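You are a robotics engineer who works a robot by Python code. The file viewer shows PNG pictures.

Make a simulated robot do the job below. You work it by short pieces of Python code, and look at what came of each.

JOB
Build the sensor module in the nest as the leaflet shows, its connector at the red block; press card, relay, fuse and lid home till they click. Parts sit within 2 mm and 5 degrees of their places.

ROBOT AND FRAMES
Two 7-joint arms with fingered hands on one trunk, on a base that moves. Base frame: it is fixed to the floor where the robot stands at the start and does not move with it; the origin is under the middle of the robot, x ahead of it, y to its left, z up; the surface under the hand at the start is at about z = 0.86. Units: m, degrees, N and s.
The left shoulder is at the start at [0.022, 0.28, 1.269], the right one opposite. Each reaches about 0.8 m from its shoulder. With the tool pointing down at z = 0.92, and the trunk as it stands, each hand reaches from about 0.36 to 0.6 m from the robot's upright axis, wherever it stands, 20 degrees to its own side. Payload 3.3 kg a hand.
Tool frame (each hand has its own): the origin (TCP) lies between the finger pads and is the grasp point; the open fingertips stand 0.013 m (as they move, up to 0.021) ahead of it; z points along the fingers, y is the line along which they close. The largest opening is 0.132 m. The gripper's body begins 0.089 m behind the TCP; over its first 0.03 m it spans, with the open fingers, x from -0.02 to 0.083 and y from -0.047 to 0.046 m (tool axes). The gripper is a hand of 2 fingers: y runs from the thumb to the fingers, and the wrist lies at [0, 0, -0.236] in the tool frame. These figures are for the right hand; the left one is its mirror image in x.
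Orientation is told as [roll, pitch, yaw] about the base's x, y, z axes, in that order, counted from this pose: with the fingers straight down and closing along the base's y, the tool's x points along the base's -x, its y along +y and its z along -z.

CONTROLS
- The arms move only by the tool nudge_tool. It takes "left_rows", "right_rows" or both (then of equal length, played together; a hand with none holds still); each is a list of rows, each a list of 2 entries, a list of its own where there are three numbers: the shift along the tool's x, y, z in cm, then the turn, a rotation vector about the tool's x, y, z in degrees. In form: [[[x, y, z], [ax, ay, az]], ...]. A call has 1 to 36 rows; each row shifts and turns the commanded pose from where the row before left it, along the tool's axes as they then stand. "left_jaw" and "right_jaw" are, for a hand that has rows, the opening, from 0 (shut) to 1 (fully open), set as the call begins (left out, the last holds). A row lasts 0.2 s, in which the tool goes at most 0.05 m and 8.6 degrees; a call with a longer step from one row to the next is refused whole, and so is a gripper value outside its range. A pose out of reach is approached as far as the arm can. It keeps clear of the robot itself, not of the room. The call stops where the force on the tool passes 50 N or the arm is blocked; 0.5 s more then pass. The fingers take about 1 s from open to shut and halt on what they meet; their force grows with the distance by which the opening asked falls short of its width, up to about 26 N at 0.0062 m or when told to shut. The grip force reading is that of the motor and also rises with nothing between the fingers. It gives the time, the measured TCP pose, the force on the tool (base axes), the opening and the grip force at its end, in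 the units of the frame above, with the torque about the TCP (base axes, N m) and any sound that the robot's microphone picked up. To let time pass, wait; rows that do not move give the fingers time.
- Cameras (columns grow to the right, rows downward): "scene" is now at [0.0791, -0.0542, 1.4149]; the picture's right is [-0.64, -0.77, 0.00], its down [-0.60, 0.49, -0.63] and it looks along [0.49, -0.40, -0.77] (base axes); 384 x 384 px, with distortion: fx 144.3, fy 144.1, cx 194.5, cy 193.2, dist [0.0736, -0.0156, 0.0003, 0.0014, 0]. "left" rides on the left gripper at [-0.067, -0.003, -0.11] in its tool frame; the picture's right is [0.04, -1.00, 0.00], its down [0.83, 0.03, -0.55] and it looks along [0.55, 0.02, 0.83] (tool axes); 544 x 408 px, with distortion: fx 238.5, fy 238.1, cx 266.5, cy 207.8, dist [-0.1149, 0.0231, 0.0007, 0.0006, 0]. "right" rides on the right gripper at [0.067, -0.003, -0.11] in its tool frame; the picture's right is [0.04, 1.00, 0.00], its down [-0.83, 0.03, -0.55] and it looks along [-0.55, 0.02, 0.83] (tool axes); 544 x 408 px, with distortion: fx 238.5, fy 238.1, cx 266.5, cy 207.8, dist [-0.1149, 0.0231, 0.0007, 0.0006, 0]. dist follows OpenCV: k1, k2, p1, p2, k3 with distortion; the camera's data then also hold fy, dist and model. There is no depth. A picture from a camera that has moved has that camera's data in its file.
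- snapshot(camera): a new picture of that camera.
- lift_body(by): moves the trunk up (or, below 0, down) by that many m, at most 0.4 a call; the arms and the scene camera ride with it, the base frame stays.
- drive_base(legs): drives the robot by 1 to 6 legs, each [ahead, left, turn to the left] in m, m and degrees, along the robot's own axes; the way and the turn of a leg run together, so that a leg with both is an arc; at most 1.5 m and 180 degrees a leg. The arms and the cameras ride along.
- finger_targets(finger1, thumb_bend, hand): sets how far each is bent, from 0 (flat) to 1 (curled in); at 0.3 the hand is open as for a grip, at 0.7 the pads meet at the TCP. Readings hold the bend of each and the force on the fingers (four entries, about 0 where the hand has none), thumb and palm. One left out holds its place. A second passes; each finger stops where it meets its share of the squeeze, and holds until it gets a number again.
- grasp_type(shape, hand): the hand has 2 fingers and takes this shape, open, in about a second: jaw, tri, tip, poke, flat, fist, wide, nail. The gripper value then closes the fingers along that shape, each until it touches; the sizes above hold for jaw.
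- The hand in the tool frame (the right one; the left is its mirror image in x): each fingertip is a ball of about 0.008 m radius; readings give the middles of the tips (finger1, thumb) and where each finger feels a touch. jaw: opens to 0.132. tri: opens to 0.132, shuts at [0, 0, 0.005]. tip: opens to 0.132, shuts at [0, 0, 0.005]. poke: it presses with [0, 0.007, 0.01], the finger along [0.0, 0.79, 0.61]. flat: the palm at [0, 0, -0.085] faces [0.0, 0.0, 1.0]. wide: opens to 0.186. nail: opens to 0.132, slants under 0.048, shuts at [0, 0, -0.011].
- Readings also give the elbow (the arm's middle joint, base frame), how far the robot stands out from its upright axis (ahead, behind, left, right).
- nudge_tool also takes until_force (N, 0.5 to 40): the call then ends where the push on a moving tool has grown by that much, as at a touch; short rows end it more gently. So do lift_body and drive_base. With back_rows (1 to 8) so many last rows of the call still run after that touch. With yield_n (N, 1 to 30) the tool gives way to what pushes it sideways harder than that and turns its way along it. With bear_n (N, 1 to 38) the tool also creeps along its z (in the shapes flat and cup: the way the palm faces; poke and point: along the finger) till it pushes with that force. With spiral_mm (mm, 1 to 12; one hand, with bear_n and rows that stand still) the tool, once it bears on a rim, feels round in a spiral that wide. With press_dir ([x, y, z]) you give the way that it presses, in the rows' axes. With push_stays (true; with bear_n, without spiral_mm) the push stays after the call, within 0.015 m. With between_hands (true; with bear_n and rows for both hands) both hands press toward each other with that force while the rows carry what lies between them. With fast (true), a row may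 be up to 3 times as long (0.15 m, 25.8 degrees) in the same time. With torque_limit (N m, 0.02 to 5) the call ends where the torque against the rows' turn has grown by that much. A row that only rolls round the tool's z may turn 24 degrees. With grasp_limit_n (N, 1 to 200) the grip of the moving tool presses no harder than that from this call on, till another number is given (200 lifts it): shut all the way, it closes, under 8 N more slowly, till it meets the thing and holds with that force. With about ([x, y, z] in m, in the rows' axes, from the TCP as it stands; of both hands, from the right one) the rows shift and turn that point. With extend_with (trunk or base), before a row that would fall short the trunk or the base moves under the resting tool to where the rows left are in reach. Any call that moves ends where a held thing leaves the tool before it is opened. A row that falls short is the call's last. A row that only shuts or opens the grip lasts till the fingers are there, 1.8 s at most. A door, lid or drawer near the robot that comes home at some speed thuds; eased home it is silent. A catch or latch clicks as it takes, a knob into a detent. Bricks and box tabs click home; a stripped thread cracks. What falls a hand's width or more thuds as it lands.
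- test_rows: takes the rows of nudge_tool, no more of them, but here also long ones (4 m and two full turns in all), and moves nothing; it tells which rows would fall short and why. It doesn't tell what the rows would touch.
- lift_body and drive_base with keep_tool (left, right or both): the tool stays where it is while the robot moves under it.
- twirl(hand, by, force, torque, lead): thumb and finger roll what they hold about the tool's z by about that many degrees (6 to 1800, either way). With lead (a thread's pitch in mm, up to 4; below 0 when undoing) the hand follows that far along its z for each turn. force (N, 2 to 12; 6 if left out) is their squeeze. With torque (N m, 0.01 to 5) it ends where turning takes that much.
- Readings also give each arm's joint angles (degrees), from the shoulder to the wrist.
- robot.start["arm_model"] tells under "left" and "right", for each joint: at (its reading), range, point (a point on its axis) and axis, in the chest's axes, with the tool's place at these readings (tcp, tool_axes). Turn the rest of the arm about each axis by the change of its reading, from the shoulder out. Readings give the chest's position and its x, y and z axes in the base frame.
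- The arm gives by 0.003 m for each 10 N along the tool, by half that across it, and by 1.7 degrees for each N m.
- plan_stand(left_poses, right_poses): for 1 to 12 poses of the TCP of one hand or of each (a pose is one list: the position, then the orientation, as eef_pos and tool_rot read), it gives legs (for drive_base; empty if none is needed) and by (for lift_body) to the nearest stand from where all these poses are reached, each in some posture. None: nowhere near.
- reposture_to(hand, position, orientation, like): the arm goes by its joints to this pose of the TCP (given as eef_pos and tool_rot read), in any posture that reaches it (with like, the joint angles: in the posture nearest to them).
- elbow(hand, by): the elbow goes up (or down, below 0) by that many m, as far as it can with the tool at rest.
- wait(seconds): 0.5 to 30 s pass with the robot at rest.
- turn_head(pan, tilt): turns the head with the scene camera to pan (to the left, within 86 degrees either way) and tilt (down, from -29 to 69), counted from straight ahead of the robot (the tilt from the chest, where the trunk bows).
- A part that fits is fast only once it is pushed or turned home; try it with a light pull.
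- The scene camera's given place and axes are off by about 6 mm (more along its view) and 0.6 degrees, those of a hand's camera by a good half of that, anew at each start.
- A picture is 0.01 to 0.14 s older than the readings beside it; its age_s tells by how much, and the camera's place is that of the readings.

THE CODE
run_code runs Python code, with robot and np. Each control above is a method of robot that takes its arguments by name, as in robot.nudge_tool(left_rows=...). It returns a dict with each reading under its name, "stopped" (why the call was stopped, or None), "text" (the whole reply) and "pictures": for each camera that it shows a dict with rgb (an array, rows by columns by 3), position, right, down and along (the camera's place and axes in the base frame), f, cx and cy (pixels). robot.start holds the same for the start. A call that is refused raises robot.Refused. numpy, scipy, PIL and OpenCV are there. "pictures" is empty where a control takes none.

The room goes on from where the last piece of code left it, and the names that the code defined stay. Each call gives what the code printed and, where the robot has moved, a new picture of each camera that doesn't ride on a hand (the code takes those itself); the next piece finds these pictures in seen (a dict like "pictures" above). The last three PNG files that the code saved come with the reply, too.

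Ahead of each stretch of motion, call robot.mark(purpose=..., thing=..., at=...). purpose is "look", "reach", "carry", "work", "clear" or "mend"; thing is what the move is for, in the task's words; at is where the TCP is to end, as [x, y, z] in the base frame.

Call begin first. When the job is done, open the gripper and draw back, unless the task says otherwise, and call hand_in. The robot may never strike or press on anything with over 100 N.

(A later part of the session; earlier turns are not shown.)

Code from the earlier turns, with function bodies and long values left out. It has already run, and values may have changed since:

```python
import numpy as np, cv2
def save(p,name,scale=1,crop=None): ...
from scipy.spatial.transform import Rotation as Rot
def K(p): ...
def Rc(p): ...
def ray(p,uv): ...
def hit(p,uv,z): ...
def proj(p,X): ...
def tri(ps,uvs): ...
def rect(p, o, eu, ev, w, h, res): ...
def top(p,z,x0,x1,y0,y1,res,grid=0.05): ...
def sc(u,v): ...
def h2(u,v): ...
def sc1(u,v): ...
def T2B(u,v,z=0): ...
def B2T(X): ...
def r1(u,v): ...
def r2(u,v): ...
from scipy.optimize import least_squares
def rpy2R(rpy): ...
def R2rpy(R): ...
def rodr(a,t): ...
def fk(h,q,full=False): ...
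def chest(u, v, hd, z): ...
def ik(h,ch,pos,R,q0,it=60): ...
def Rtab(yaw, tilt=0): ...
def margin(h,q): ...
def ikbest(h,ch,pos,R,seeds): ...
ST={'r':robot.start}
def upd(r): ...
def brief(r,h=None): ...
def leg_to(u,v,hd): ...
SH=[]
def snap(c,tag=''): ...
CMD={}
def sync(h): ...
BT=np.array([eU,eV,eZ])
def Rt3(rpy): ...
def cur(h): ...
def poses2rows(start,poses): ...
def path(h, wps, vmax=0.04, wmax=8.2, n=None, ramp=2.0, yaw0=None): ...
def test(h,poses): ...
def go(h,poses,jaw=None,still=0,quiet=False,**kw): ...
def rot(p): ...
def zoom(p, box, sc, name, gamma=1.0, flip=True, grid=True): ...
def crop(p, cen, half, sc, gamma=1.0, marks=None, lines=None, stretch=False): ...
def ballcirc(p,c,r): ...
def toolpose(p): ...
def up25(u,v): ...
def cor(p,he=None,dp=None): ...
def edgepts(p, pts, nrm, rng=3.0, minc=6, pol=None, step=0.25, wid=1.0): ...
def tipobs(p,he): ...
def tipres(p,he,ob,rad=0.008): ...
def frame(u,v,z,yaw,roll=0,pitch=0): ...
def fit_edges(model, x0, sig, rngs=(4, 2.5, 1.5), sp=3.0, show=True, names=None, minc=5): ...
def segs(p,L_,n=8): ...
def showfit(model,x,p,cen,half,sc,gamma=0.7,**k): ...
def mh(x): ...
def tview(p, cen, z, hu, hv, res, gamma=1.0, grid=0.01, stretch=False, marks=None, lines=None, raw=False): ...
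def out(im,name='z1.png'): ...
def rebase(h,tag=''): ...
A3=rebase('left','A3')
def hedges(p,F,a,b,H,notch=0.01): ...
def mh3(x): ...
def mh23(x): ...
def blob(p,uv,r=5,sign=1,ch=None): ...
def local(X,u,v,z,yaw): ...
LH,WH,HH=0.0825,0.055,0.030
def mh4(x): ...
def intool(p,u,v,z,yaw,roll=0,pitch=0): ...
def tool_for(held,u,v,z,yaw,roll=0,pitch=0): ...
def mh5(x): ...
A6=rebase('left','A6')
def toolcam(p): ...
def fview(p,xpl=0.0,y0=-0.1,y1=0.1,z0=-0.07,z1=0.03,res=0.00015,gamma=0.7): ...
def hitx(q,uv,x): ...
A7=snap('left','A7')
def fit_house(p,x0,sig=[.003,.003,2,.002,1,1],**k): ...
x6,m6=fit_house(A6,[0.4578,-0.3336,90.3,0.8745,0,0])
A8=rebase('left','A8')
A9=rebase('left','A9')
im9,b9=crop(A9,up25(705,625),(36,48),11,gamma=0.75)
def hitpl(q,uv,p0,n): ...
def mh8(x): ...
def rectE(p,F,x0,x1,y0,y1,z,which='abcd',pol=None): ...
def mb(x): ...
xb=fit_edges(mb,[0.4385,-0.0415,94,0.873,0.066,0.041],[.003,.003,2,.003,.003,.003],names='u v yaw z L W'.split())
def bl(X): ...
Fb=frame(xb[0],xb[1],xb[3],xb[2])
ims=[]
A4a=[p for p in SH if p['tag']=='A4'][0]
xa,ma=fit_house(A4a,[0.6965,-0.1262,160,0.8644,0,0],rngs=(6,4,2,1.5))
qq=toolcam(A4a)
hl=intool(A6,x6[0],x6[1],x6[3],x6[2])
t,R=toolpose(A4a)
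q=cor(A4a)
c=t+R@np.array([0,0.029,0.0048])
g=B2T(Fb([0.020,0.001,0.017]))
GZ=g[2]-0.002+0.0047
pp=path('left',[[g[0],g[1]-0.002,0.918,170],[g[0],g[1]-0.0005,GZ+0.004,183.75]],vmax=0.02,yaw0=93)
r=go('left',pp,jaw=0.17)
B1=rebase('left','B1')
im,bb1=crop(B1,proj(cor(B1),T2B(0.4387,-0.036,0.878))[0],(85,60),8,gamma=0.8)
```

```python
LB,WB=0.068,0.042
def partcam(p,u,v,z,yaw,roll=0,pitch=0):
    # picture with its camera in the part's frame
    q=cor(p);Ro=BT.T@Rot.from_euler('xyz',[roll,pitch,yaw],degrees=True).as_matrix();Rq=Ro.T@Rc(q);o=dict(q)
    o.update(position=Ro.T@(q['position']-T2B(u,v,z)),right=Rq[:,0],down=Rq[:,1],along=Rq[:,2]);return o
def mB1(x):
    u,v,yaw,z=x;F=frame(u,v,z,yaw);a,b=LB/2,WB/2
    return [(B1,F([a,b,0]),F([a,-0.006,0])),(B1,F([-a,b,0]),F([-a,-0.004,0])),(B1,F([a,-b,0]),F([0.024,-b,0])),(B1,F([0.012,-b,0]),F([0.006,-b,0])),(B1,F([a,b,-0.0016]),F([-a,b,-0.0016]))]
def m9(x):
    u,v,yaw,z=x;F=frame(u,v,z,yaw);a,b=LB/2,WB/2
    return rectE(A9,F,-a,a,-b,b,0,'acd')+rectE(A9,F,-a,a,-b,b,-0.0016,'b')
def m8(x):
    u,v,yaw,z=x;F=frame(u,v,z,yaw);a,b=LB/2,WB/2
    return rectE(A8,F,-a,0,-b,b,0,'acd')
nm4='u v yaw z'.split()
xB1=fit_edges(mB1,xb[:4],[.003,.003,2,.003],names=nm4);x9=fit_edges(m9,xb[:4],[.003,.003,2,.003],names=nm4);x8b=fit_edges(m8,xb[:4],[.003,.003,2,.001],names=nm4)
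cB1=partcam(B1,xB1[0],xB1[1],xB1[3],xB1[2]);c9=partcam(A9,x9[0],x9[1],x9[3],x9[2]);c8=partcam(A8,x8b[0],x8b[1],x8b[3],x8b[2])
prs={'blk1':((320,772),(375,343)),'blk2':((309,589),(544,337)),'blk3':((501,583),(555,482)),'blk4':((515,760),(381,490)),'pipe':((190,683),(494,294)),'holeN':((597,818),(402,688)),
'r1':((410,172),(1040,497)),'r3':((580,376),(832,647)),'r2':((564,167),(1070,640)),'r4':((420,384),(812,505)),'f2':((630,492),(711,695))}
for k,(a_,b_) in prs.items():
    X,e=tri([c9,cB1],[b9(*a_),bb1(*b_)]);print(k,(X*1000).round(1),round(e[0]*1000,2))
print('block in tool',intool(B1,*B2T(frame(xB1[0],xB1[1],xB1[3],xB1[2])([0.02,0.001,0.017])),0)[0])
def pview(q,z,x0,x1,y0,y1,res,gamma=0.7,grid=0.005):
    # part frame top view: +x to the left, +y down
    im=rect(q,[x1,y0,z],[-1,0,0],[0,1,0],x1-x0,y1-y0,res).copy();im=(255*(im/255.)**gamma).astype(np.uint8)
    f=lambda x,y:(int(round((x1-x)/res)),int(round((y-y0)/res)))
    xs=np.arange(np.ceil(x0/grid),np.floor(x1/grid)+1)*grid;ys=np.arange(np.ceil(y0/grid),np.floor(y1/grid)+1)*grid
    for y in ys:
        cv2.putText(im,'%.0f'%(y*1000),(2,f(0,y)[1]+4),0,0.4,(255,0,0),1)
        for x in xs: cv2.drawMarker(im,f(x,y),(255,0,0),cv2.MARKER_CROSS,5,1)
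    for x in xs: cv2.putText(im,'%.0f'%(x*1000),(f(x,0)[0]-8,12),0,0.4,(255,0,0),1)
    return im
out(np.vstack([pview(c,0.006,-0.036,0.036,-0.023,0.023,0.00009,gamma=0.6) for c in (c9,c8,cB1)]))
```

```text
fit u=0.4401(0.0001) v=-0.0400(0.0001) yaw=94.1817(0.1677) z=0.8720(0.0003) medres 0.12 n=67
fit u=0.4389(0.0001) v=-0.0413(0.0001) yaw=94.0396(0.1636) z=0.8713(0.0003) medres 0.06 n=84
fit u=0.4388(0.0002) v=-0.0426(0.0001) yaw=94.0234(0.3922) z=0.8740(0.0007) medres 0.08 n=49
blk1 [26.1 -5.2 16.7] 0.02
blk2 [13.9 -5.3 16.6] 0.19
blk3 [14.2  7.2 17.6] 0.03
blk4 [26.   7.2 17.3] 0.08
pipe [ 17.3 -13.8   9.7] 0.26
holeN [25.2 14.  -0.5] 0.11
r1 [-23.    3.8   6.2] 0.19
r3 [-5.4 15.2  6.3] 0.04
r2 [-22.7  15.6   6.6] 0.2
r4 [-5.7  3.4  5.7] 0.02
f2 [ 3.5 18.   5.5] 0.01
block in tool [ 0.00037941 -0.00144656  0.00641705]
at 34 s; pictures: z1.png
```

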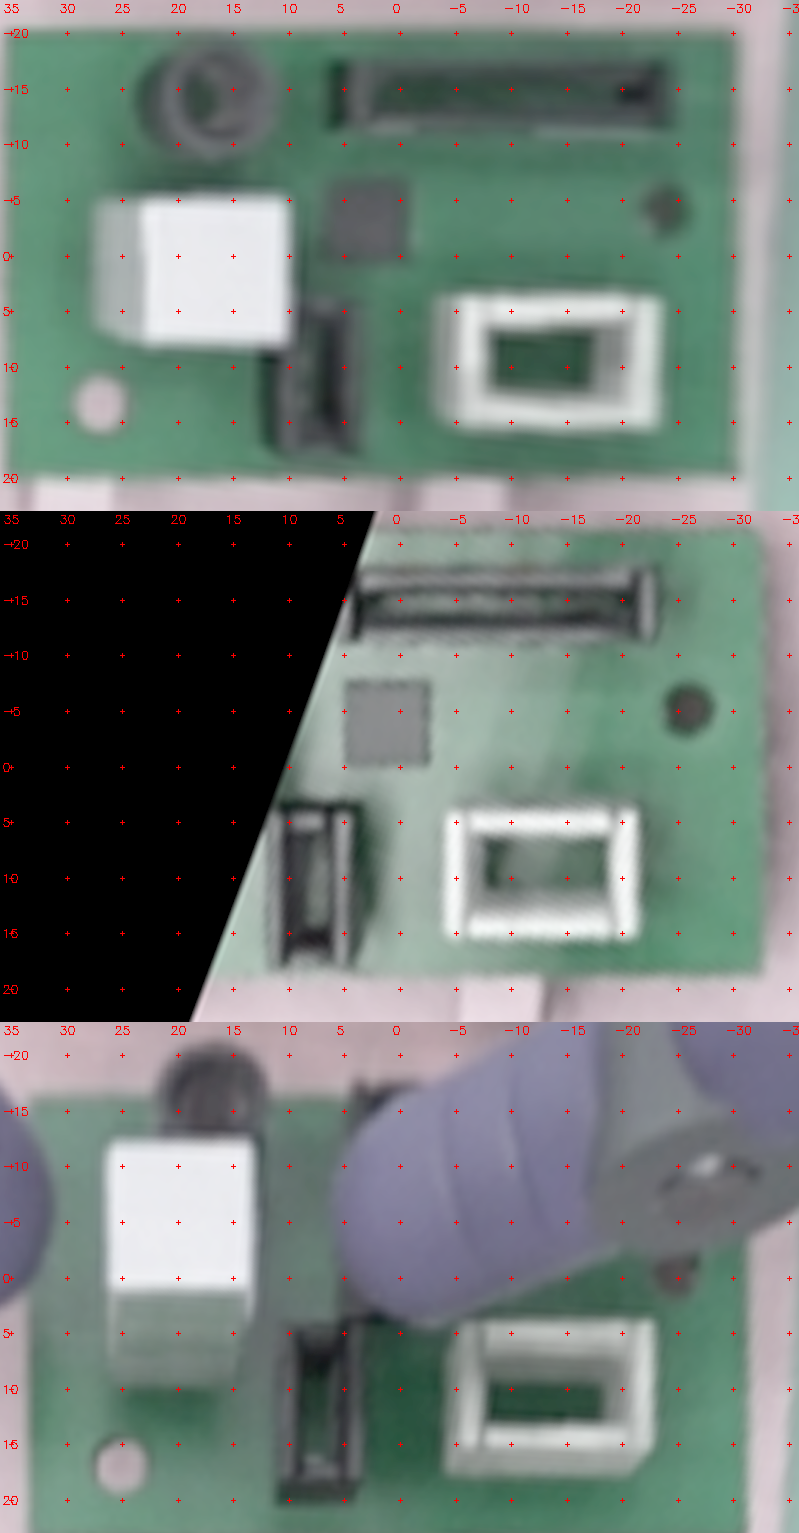

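```python
def shift(h,d,rot=(0,0,0),n=1):
    # poses for a small step in tool axes
    p,R=CMD[h];return [(p+R@np.array(d)*(i+1)/n,R@Rot.from_rotvec(np.radians(rot)*(i+1)/n).as_matrix()) for i in range(n)]
r=go('left',shift('left',[0.0004,-0.0016,0.0035],(0,0,-0.3),2))
r=go('left',[],jaw=0.045,still=3,grasp_limit_n=10);print(r['left_fingertips'],r['left_finger forces'],r['left_bend'])
B2=rebase('left','B2')
im,bb2=crop(B2,proj(cor(B2),T2B(0.4387,-0.036,0.878))[0],(85,60),8,gamma=0.8);out(im)
```

```text
t=34.5 stop=None
 left T[ 0.4372 -0.0211  0.8936] rpy[   0.    -0.1 -176.3] F[-1.1  0.3 -0.1] M[ 0.01 -0.02 -0.02] w=0.0226 g=0.1 q=[  98.   57. -121.  126.  -68.  -11.   98.]
  left joints allow a turn about the tool's z of: [270.0, -70.0]
  cmd [   0.4377   -0.02      0.8919   -0.0776   -0.0999 -175.9187]
t=35.8 stop=None
 left T[ 0.4374 -0.02    0.8932] rpy[   0.2    0.  -176.3] F[-0.2 -1.4  1.5] M[-0.08  0.02  0.  ] w=0.0130 g=10.0 q=[  98.   58. -121.  126.  -68.  -11.   97.]
  left_mean force: [0.16, -0.09, 1.15]
  left_touch: [[-0.0048, 0.0152, 0.014], [0.0001, -0.0072, 0.0047]]
  right_mean force: [-0.06, -0.02, 0.05]
  left joints allow a turn about the tool's z of: [270.0, -70.0]
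  cmd [   0.4377   -0.02      0.8919   -0.0776   -0.0999 -175.9187]
[[-0.0006, 0.0159, 0.0055], [0.0001, -0.0133, 0.0033]] [10.0, 0.0, 0.1, 0.0, 9.7, 0.0] [0.65, 0.67]
  act [0.4387, -0.0213, 0.895, 0.1874, 0.0371, -176.2311] diff mm/deg [1.0, -1.3, 3.1, 0.3, 0.1, -0.3]
at 36 s; pictures: scene, z1.png
```

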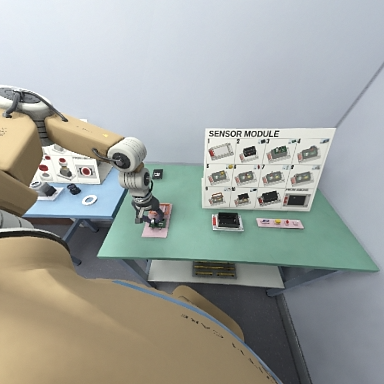

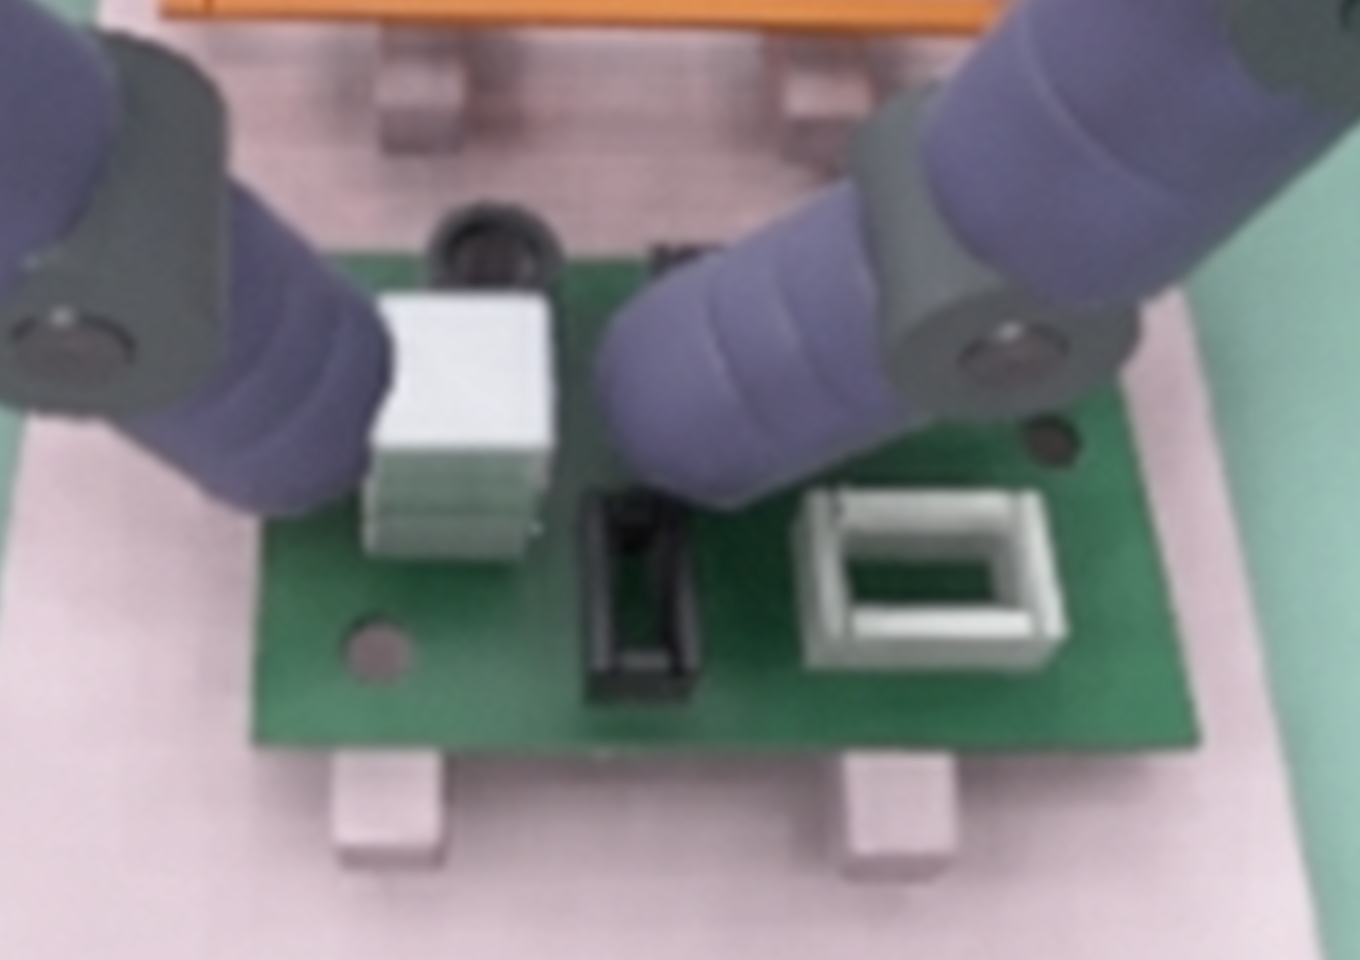

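```python
def Fpose(x):
    R=Rot.from_euler('xyz',x[3:6],degrees=True).as_matrix();o=np.array(x[:3]);return lambda X:o+np.array(X,float)@R.T
RTB=np.array([[0,1,0],[-1,0,0],[0,0,-1.]]).T  # placeholder
def tframe(x,base):
    # part pose in the tool frame: position, then small turns about the part's axes
    R=base@Rot.from_euler('xyz',x[3:6],degrees=True).as_matrix();o=np.array(x[:3]);return (lambda X:o+np.array(X,float)@R.T),R
hB=intool(B1,xB1[0],xB1[1],xB1[3],xB1[2]);print(hB)
baseB=np.array([[0,-1,0],[-1,0,0],[0,0,-1.]])
def board_in_tool(p,x0,sig=[.003,.003,.003,5,5,5],rngs=(6,4,2,1.5),extra=True):
    tc=toolcam(p)
    def m(x):
        F,_=tframe(x,baseB);a,b=LB/2,WB/2
        E=[(tc,F([a,b,0]),F([a,0.006,0])),(tc,F([-a,b,0]),F([-a,-0.004,0])),(tc,F([0.029,-b,0]),F([0.024,-b,0])),(tc,F([0.012,-b,0]),F([0.006,-b,0])),(tc,F([a,b,-0.0016]),F([-a,b,-0.0016]))]
        E+=[(tc,F([0.014,-0.0052,0.017]),F([0.025,-0.0052,0.017])),(tc,F([0.015,0.0072,0.017]),F([0.025,0.0072,0.017]))]
        E+=[(tc,F([-0.0228,0.0036,0.0062]),F([-0.008,0.0036,0.0062])),(tc,F([-0.0228,0.0036,0.0062]),F([-0.0228,0.0154,0.0062]))]
        return E
    x=fit_edges(m,x0,sig,rngs=rngs,names='x y z rx ry rz'.split());return x,m,tc
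y1,m,tc=board_in_tool(B1,[*hB[0],0,0,0.4])
y2,m,tc=board_in_tool(B2,[hB[0][0],hB[0][1]+0.001,hB[0][2]-0.003,0,-2,-1])
F,R=tframe(y2,baseB);print('block top',F([0.020,0.001,0.017]),'fuse holder corners',F([0.0035,0.004,0.0057]),F([0.0108,0.004,0.0057]))
out(showfit(m,y2,tc,F([0.005,0,0.005]),(85,60),8,gamma=0.8))
save(rot(B2),'l.png',2)
```

```text
(array([0.00154895, 0.01856881, 0.02338812]), array([[-0.0069898 , -0.99997404, -0.0017509 ],
       [-0.99997465,  0.00699216, -0.00134525],
       [ 0.00135746,  0.00174145, -0.99999756]]))
fit x=0.0017(0.0001) y=0.0186(0.0001) z=0.0238(0.0003) rx=0.1161(0.3911) ry=0.9333(0.5627) rz=-0.0942(0.2946) medres 0.13 n=85
fit x=0.0005(0.0001) y=0.0176(0.0001) z=0.0205(0.0003) rx=0.1557(0.3727) ry=-2.2062(0.5177) rz=-2.0615(0.2733) medres 0.12 n=90
block top [ 0.00022736 -0.00179385  0.00271248] fuse holder corners [-0.00337884  0.01413983  0.01463109] [-0.00311644  0.00684996  0.01435007]
at 36 s; pictures: z1.png, l.png
```

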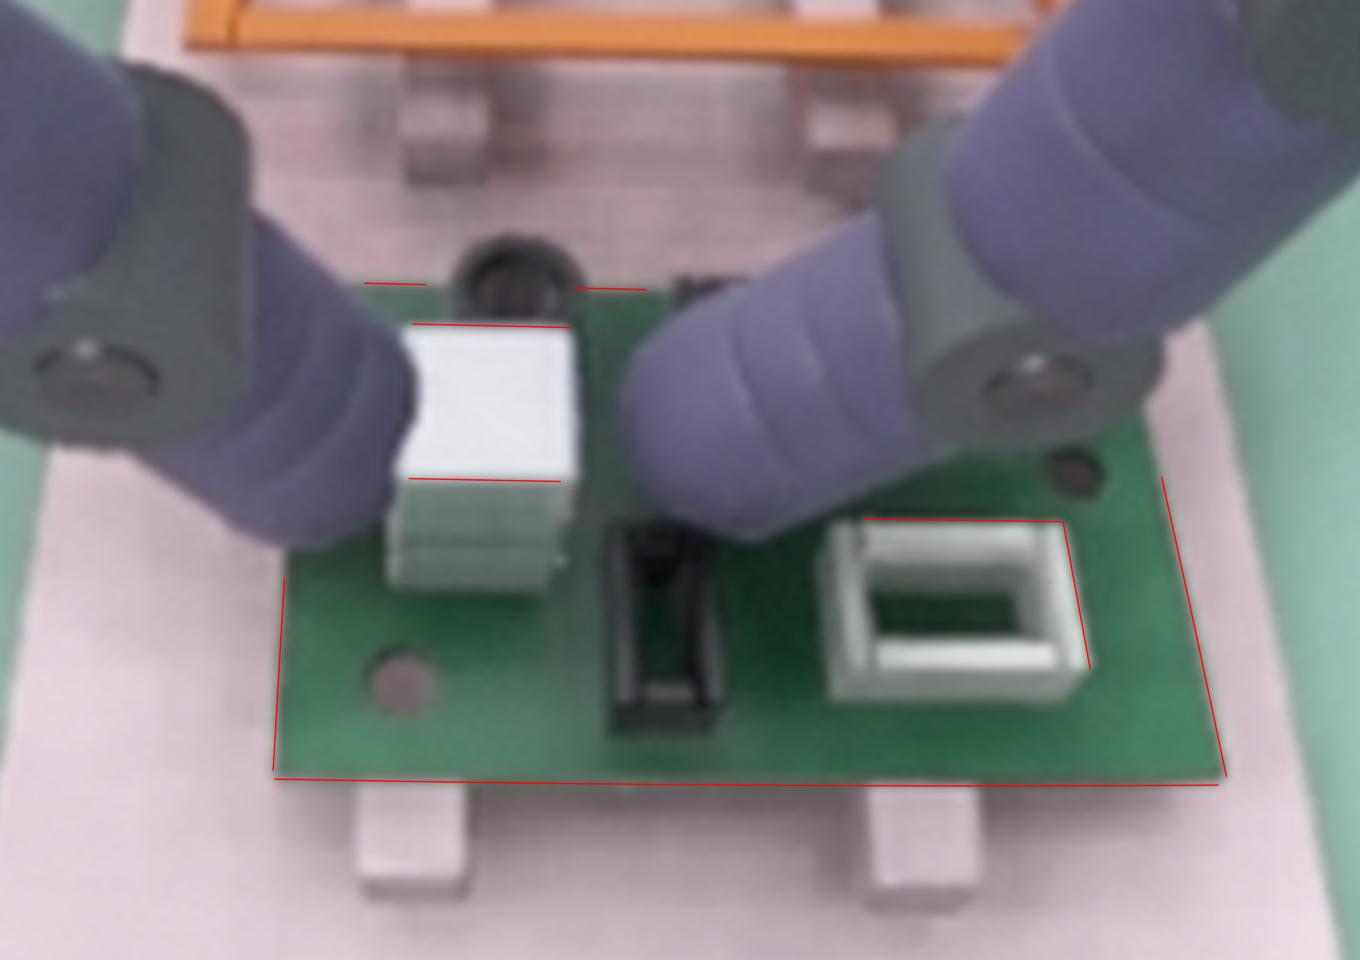

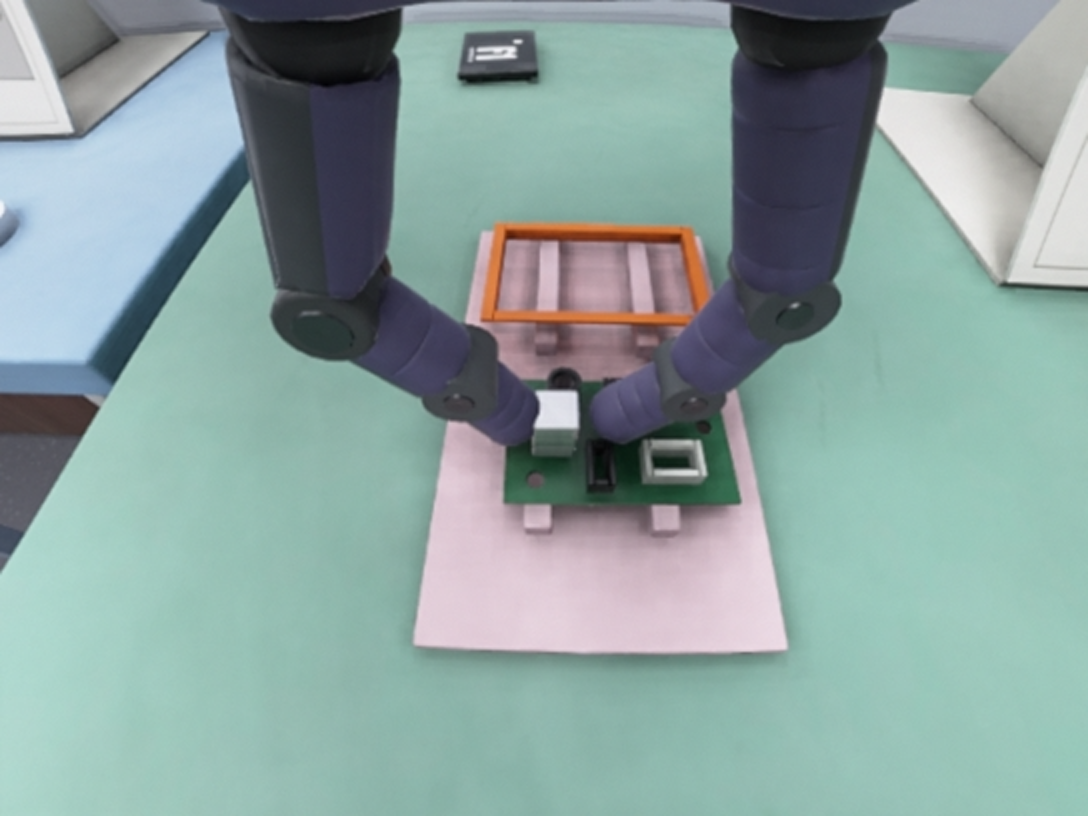

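```python
tb=toolcam(B1)
for x in (-0.003,-0.005,-0.007): print(x,hitx(tb,[bb1(770,518),bb1(165,535),bb1(200,535)],x).round(4).tolist(),hitx(tb,[bb2(725,508)],x).round(4))
ims=[]
for p in (B1,A9,A7):
    row=[];t,R=toolpose(p);q=cor(p)
    for tip in p['tips']:
        c=t+R@tip;im,_=crop(p,proj(q,c)[0],(26,20),12,gamma=0.8,stretch=True);row.append(im)
    ims.append(np.hstack(row[::-1]))
out(np.vstack(ims))
```

```text
-0.003 [[-0.003, 0.021, 0.0173], [-0.003, -0.0234, 0.0169], [-0.003, -0.0208, 0.0171]] [[-0.003   0.0177  0.018 ]]
-0.005 [[-0.005, 0.0202, 0.0136], [-0.005, -0.0228, 0.0132], [-0.005, -0.0204, 0.0134]] [[-0.005   0.017   0.0142]]
-0.007 [[-0.007, 0.0194, 0.0098], [-0.007, -0.0223, 0.0095], [-0.007, -0.0199, 0.0096]] [[-0.007   0.0163  0.0105]]
at 36 s; pictures: z1.png
```

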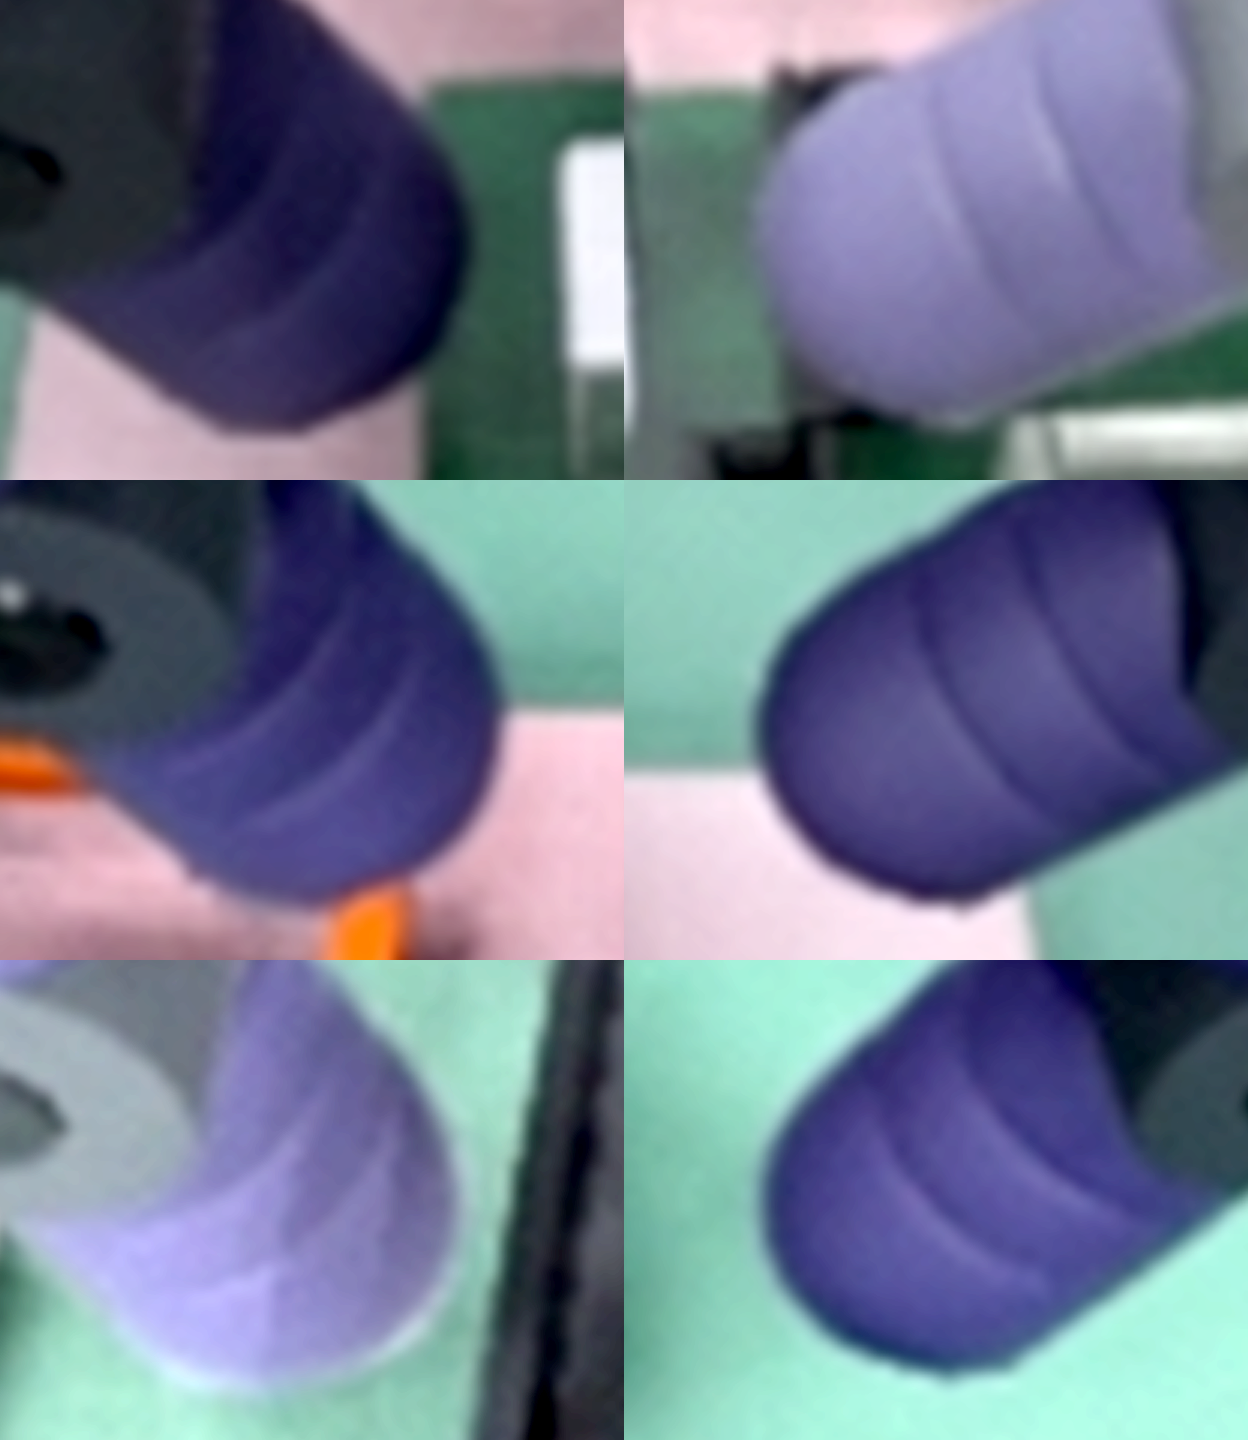

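```python
robot.mark(purpose='mend',thing='board',at=(CMD['left'][0]+[0,0,0.001]).round(3).tolist())
r=go('left',shift('left',[0.0016,-0.001,-0.0012],(0,0,0),2),jaw=0.145,still=1);print(r['left_fingertips'])
B3=snap('left','B3')
y3,m,tc=board_in_tool(B3,[y2[0]-0.0015,y2[1]+0.001,y2[2]+0.0015,0,0,-2])
F,R=tframe(y3,baseB);print('block top',F([0.020,0.001,0.017]),'fuse holder corners',F([0.0035,0.004,0.0057]),F([0.0108,0.004,0.0057]))
out(showfit(m,y3,tc,F([0.005,0,0.005]),(85,60),7,gamma=0.8))
```

```text
t=36.9 stop=None
 left T[ 0.4392 -0.0194  0.895 ] rpy[   0.    -0.1 -176.3] F[-0.  -0.7 -0.4] M[ 0.01 -0.02 -0.03] w=0.0197 g=0.0 q=[  98.   58. -120.  126.  -68.  -10.   97.]
  left joints allow a turn about the tool's z of: [270.0, -70.0]
  cmd [   0.4402   -0.0202    0.8962    0.1874    0.0371 -176.2311]
[[0.0005, 0.0175, 0.0053], [-0.0003, -0.0177, 0.0035]]
fit x=-0.0031(0.0003) y=0.0186(0.0001) z=0.0193(0.0005) rx=-0.6596(0.9065) ry=1.2390(1.3208) rz=-2.4154(0.7357) medres 0.41 n=64
block top [-0.00339894 -0.0017769   0.00279646] fuse holder corners [-0.00697163  0.01482851  0.01377081] [-0.00666405  0.0075367   0.01392866]
at 37 s; pictures: scene, z1.png
```

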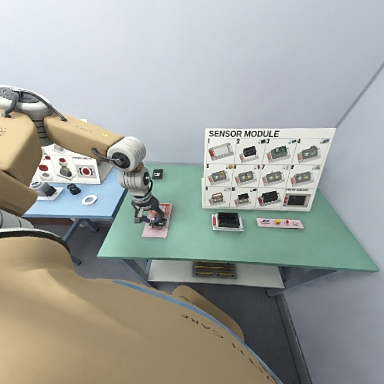

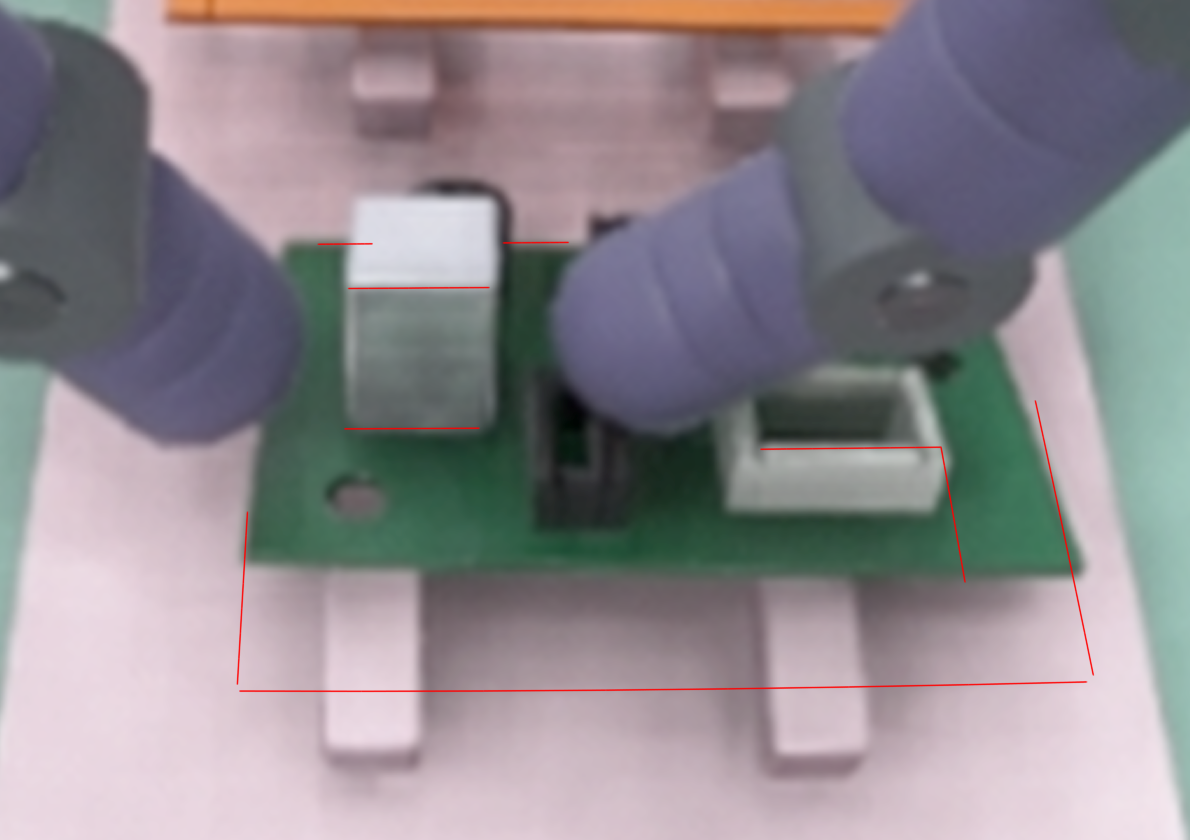

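```python
B3b=snap('left','B3b');print(B3b['age_s'],B3['age_s'])
out(crop(B3b,proj(toolcam(B3b),[0,0.014,0.015])[0],(85,60),7,gamma=0.8)[0])
print(ST['r']['left_finger forces'],ST['r'].get('left_touch'))
```

```text
0.023 0.023
[0.0, 0.1, 0.1, 0.1, 0.0, 0.1] None
at 37 s; pictures: z1.png
```

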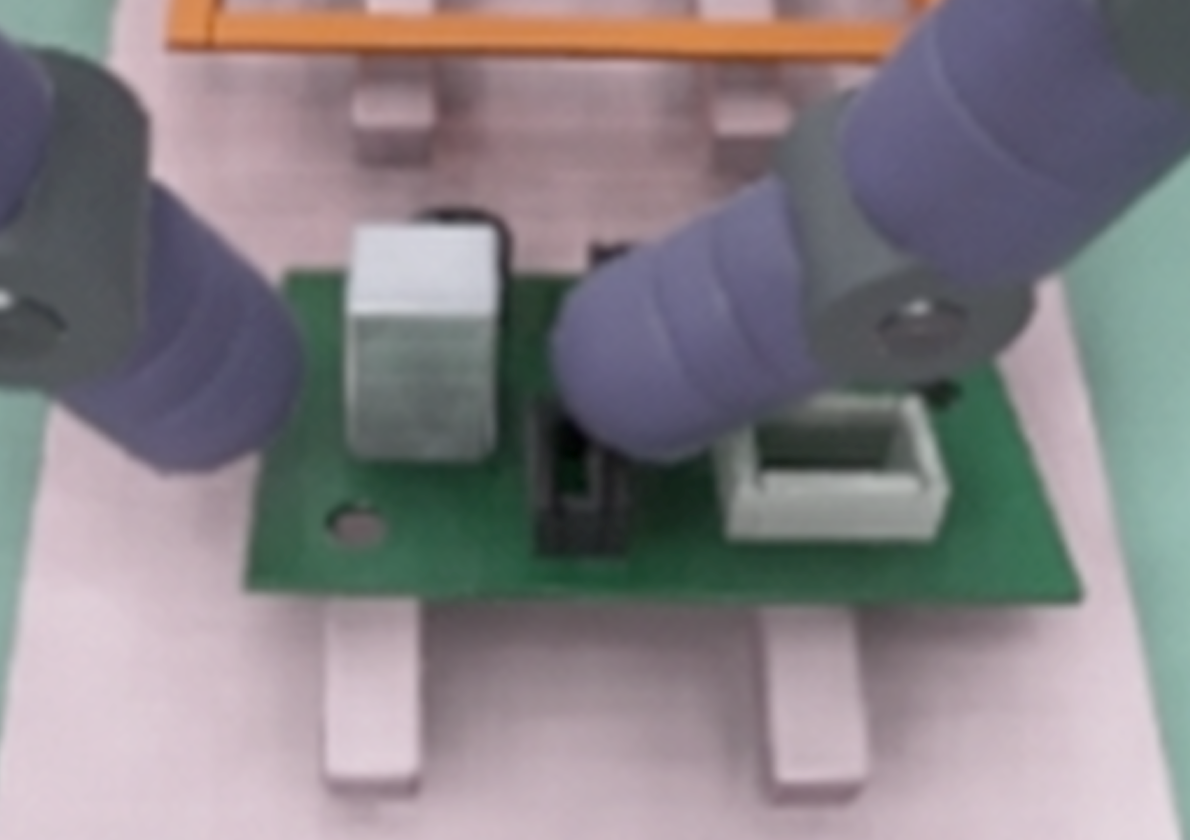

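```python
im,bb3=crop(B3b,proj(toolcam(B3b),[0,0.014,0.015])[0],(85,60),7,gamma=0.8)
tc=toolcam(B3b)
PW=np.array([[0.034,0.021,-0.0016],[-0.034,0.021,-0.0016],[0.034,-0.021,0],[0.026,-0.0052,0.017],[0.014,-0.0052,0.017],[0.026,0.0072,0.017],[0.014,0.0072,0.017],[0.026,0.0072,0],[0.014,0.0072,0],[0.0252,0.014,-0.0005],[-0.0228,0.0154,0.0062],[-0.0056,0.0154,0.0062],[-0.0272,-0.0043,-0.0005]])
UV=np.array([bb3(*a_) for a_ in [(243,592),(1083,603),(287,271),(354,226),(497,225),(349,314),(499,314),(349,460),(490,461),(356,524),(950,487),(722,484),(936,392)]])
def fpn(x): return (proj(tc,tframe(x,baseB)[0](PW))-UV).ravel()
so=least_squares(fpn,[0.003,0.018,0.018,20,0,-2],x_scale=[.001,.001,.001,1,1,1]);y3=so.x;print(y3.round(4),so.fun.round(1))
F,R=tframe(y3,baseB)
for nm_,X in [('block top',[0.020,0.001,0.017]),('holder right wall far top',[0.0035,0.004,0.0057]),('holder right wall near top',[0.0035,0.018,0.0057]),('holder left far top',[0.0108,0.004,0.0057]),('far edge L',[0.034,-0.021,-0.0016]),('far edge R',[-0.034,-0.021,-0.0016]),('near edge L',[0.034,0.021,-0.0016]),('near R',[-0.034,0.021,-0.0016]),('relay far left top',[-0.0056,0.0036,0.0062])]: print(nm_,(F(X)*1000).round(1))
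for X in ([0,0.0175,0.0053],[-0.005,0.0185,0.0148],[0.005,0.0185,0.0148]): print('tool',X,'in board',((np.array(X)-y3[:3])@R*1000).round(1))
print('gasket shift px',proj(cor(B2),T2B(0.487,-0.03,0.878)),proj(cor(B3b),T2B(0.487,-0.03,0.878)))
out(crop(B3b,proj(tc,[-0.003,0.016,0.012])[0],(36,28),16,gamma=0.5)[0])
```

```text
[ 0.0053  0.0197  0.0238 18.4267  1.42   -4.0011] [-0.1 -0.1  0.7 -0.2 -0.5  0.1 -0.1  0.5  0.5  0.1  0.5  0.5  0.7  0.2 -0.4 -0.6  0.  -0.8 -0.1 -0.   0.4  0.1 -1.9 -0.   0.1  0.1]
block top [11.1 -0.3  7.9]
holder right wall far top [ 3.6 15.9 17.2]
holder right wall near top [-9.7 14.9 12.8]
holder left far top [ 4.1  8.7 17.4]
far edge L [ 27.  -12.6  32.8]
far edge R [22.3 55.2 31.1]
near edge L [-12.7 -15.7  19.5]
near R [-17.4  52.1  17.8]
relay far left top [ 3.5 25.  16.6]
tool [0, 0.0175, 0.0053] in board [ 1.4 11.  15.9]
tool [-0.005, 0.0185, 0.0148] in board [ 0.3 12.7  5.3]
tool [0.005, 0.0185, 0.0148] in board [1.  3.2 8.4]
gasket shift px [[248.9009482  249.34329484]] [[244.96195454 249.97600763]]
at 37 s; pictures: z1.png
```

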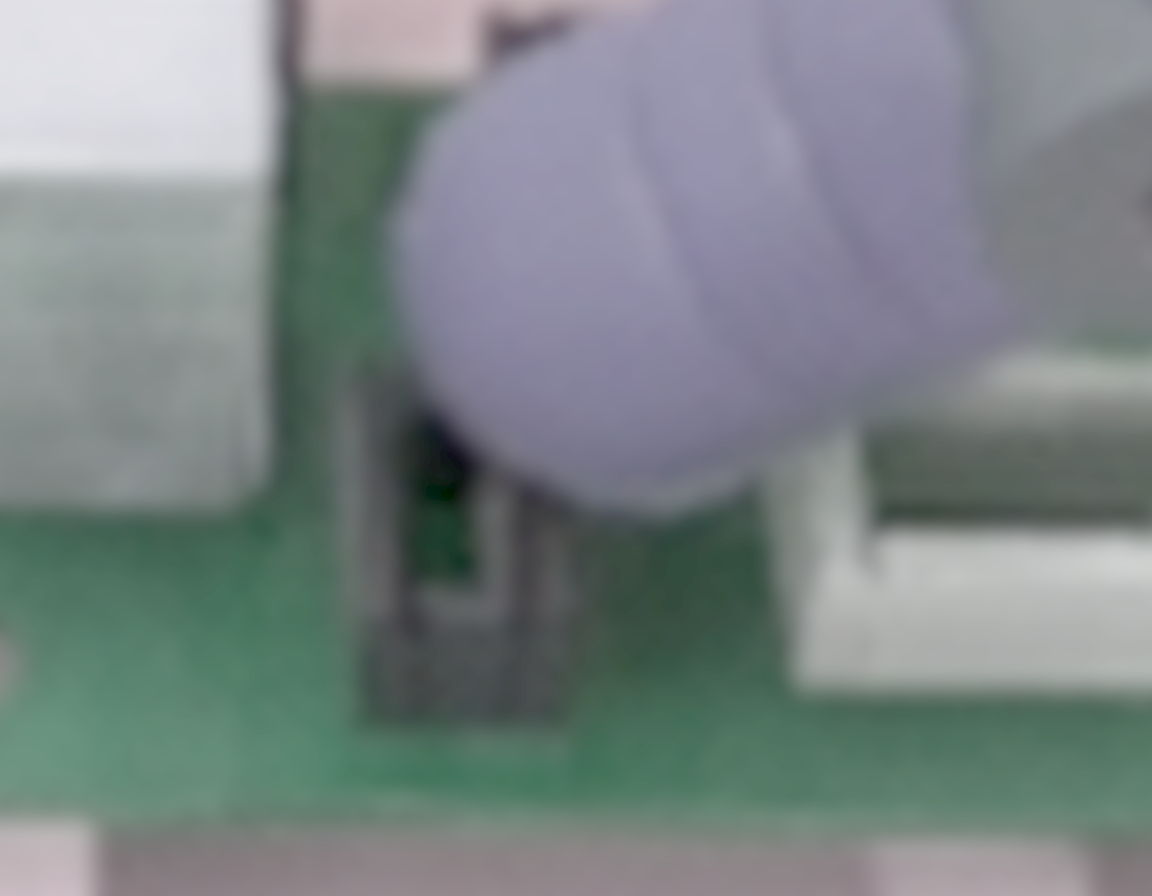

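```python
def rel_move(h,dp,dR,n,lift=0.0):
    # to a pose given in the present tool frame
    p,R=CMD[h];rv=Rot.from_matrix(dR).as_rotvec();o=[]
    for i in range(1,n+1):
        s_=i/n;s_=s_*s_*(3-2*s_) if n>3 else s_
        o.append((p+R@(np.array(dp)*s_+np.array([0,0,-lift*np.sin(np.pi*s_)])),R@Rot.from_rotvec(rv*s_).as_matrix()))
    return o
F,R=tframe(y3,baseB)
dR=R@baseB.T;dp=F([0.020,-0.0013,0.017])-dR@np.array([0,0.0002,0.0041]);print(dp,np.degrees(Rot.from_matrix(dR).as_rotvec()))
pp=rel_move('left',dp,dR,5,lift=0.002);test('left',pp)
r=go('left',pp);print(r['left_finger forces'])
B4=snap('left','B4')
y4,m,tc=board_in_tool(B4,[-0.0013,0.0202,0.0211,0,0,0],rngs=(5,3,2,1.5))
F,R=tframe(y4,baseB);print('block top',F([0.020,0.001,0.017]),'fuse holder corners',F([0.0035,0.004,0.0057]),F([0.0108,0.004,0.0057]))
out(showfit(m,y4,tc,F([0.005,0,0.005]),(85,60),7,gamma=0.8))
```

```text
[ 0.01461913 -0.00035154  0.00470239] [ -0.76383424 -18.46779907   4.19469208]
5 every row is in reach
left fingertips at the last pose, as now bent (base frame): [[0.425, -0.156, 0.885], [0.435, -0.121, 0.885]]
t=38.3 stop=None
 left T[ 0.4529 -0.0175  0.8886] rpy[  1.5 -18.6 179.6] F[-0.1  0.1 -0.1] M[-0.02  0.    0.01] w=0.0205 g=0.0 q=[  97.   54. -123.  101.  -66.   17.   73.]
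  left joints allow a turn about the tool's z of: [250.0, -100.0]
  cmd [  0.4548  -0.0189   0.8915   1.6905 -18.3691 179.2336]
[0.0, 0.0, 0.0, 0.1, 0.0, 0.0]
fit x=-0.0016(0.0001) y=0.0199(0.0001) z=0.0205(0.0003) rx=-0.8415(0.3437) ry=0.1476(0.5420) rz=-0.0039(0.2693) medres 0.13 n=91
block top [-0.00287398 -0.00013586  0.00360829] fuse holder corners [-0.00570882  0.01639312  0.01490858] [-0.00570833  0.00909314  0.01492739]
at 38 s; pictures: scene, z1.png
```

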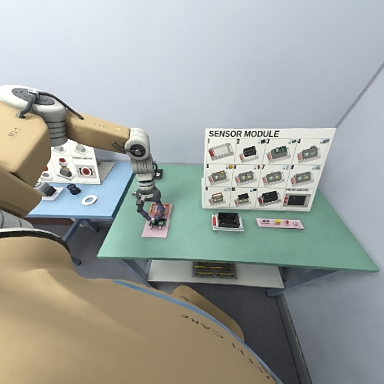

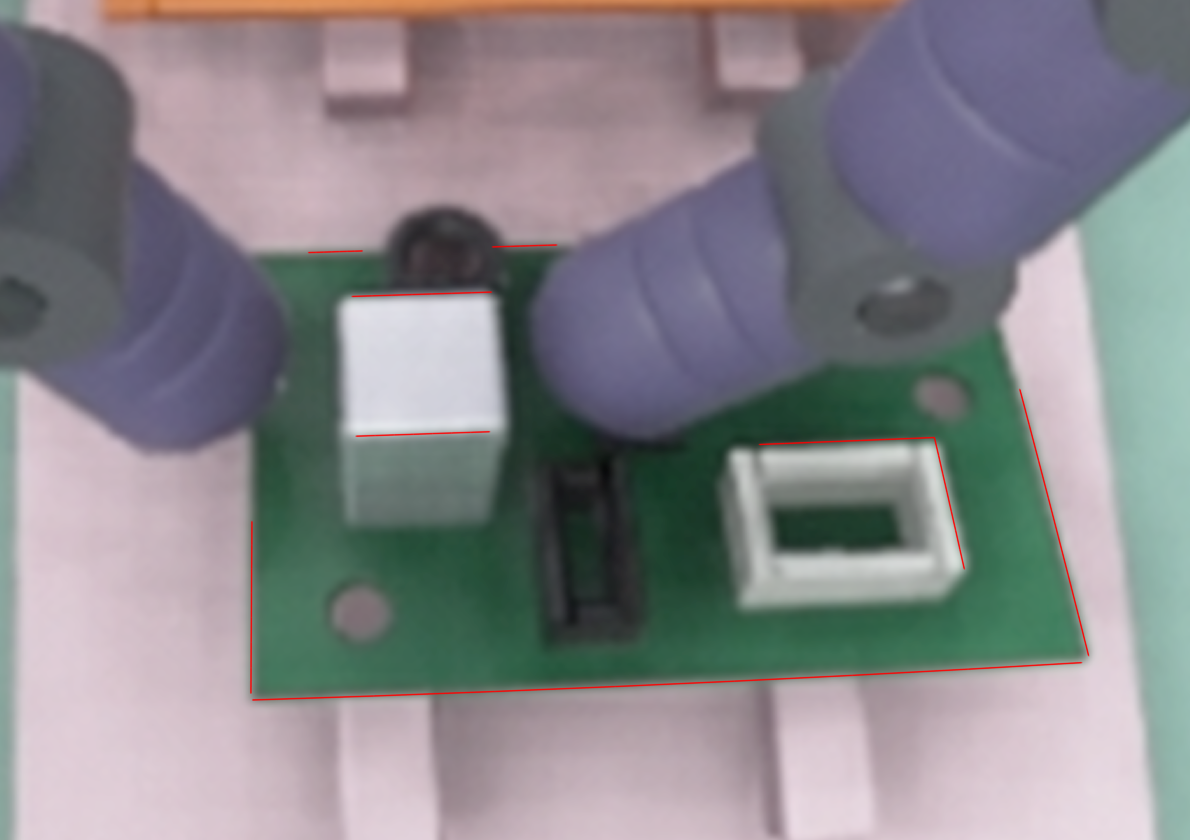

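```python
def balls(p,tips=None,rad=(0.008,0.0085),show=False,amin=-0.3):
    tc=toolcam(p);o=[];ims=[]
    for j,tip in enumerate(p['tips'] if tips is None else tips):
        c=np.array([0,tip[1],tip[2]]);sg=1 if j==0 else -1
        for rng in (3,2):
            C=ballcirc(tc,c,rad[j])[:-1];c2=proj(tc,c)[0];n=C-c2;n/=np.linalg.norm(n,axis=1,keepdims=True)
            ax=proj(tc,c+np.array([0,-sg*0.008,0.0]))[0]-c2;ax/=np.linalg.norm(ax)
            m=n@ax>0.25;off,ok=edgepts(p,C[m],n[m],rng=rng,minc=4);d=ray(tc,(C[m]+off[:,None]*n[m])[ok])
            def f(x):
                w=np.array([0,x[0],x[1]])-tc['position'];return np.r_[(np.linalg.norm(w-d*(d@w)[:,None],axis=1)-x[2])/0.0002,(x[2]-rad[j])/0.0003]
            so=least_squares(f,[c[1],c[2],rad[j]],loss='soft_l1',x_scale=0.001);c=np.array([0,so.x[0],so.x[1]])
        o.append(so.x);ims.append(crop(p,proj(tc,c)[0],(26,22),10,gamma=0.7,lines=[ballcirc(tc,c,so.x[2])])[0])
    print(p['tag'],'balls y,z,r',(np.array(o)*1000).round(1).tolist(),'read',(p['tips'][:,1:]*1000).round(1).tolist())
    return (np.array(o),np.hstack(ims[::-1])) if show else np.array(o)
for p in (A3,A7,A8,A9,B1,B2,B3b): balls(p)
o_,im=balls(B4,show=True);out(im)
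```

```text
A3 balls y,z,r [[54.7, 4.0, 8.9], [-54.7, 4.0, 8.8]] read [[52.9, 4.4], [-54.3, 5.4]]
A7 balls y,z,r [[55.0, 4.7, 8.1], [-54.7, 5.0, 8.1]] read [[54.5, 4.4], [-55.8, 5.2]]
A8 balls y,z,r [[30.9, 4.9, 7.9], [-32.7, 4.3, 8.8]] read [[31.1, 4.4], [-32.5, 4.6]]
A9 balls y,z,r [[30.9, 4.9, 7.9], [-32.7, 4.2, 8.7]] read [[31.1, 4.4], [-32.5, 4.6]]
B1 balls y,z,r [[19.5, 4.3, 8.5], [-20.4, 4.2, 8.6]] read [[18.9, 4.8], [-19.2, 5.2]]
B2 balls y,z,r [[16.0, 4.9, 8.3], [-15.3, 2.6, 8.5]] read [[15.9, 5.5], [-13.3, 3.3]]
B3b balls y,z,r [[18.1, 4.4, 8.7], [-18.5, 3.6, 8.6]] read [[17.5, 5.3], [-17.7, 3.5]]
B4 balls y,z,r [[16.9, 4.2, 8.1], [-19.4, 3.3, 9.0]] read [[16.9, 5.0], [-17.7, 3.5]]
at 38 s; pictures: z1.png
```

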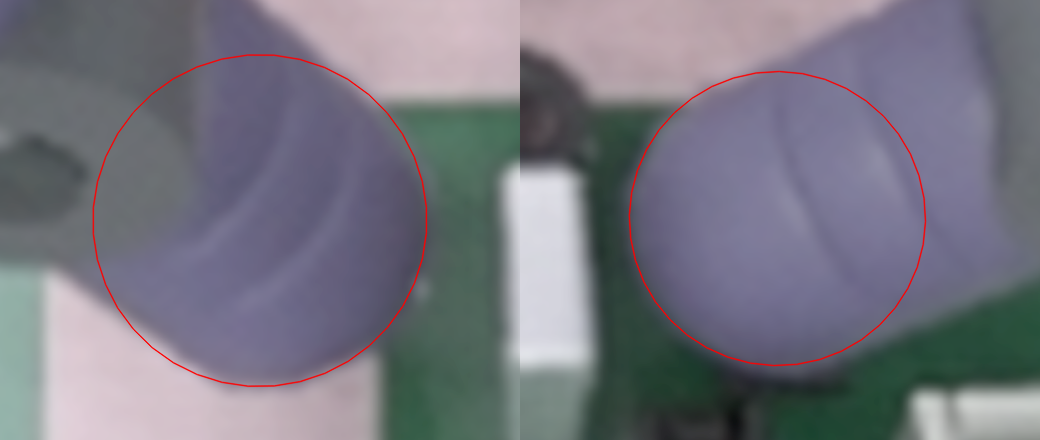

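```python
r=go('left',[],jaw=0.05,still=4,grasp_limit_n=6);print(r['left_fingertips'],r['left_finger forces'],r['left_bend'])
B5=snap('left','B5')
y5,m,tc=board_in_tool(B5,y4,rngs=(5,3,2,1.5));balls(B5)
F,R=tframe(y5,baseB);print('block top',F([0.020,0.001,0.017]))
out(showfit(m,y5,tc,F([0.005,0,0.005]),(85,60),7,gamma=0.8))
```

```text
t=39.8 stop=None
 left T[ 0.4531 -0.0177  0.8885] rpy[  1.5 -18.6 179.7] F[ 0.3 -0.  -0.1] M[-0.01 -0.    0.02] w=0.0113 g=6.0 q=[  97.   54. -123.  101.  -66.   17.   73.]
  left_mean force: [-0.27, -0.28, 0.05]
  left_touch: [[0.0001, 0.0064, 0.004], [0.0007, -0.0061, 0.0038]]
  right_mean force: [0.07, 0.16, -0.02]
  left joints allow a turn about the tool's z of: [250.0, -100.0]
  cmd [  0.4548  -0.0189   0.8915   1.6905 -18.3691 179.2336]
[[-0.0001, 0.012, 0.0043], [0.0002, -0.0121, 0.0045]] [4.6, 0.1, 0.1, 0.0, 4.7, 0.0] [0.68, 0.67]
fit x=-0.0007(0.0001) y=0.0193(0.0001) z=0.0200(0.0003) rx=-4.0192(0.3417) ry=0.1154(0.5443) rz=0.1971(0.2690) medres 0.12 n=91
B5 balls y,z,r [[12.4, 2.7, 7.9], [-14.6, 2.9, 9.4]] read [[12.0, 4.3], [-12.1, 4.5]]
block top [-0.00294334 -0.00069663  0.00316925]
at 40 s; pictures: scene, z1.png
```

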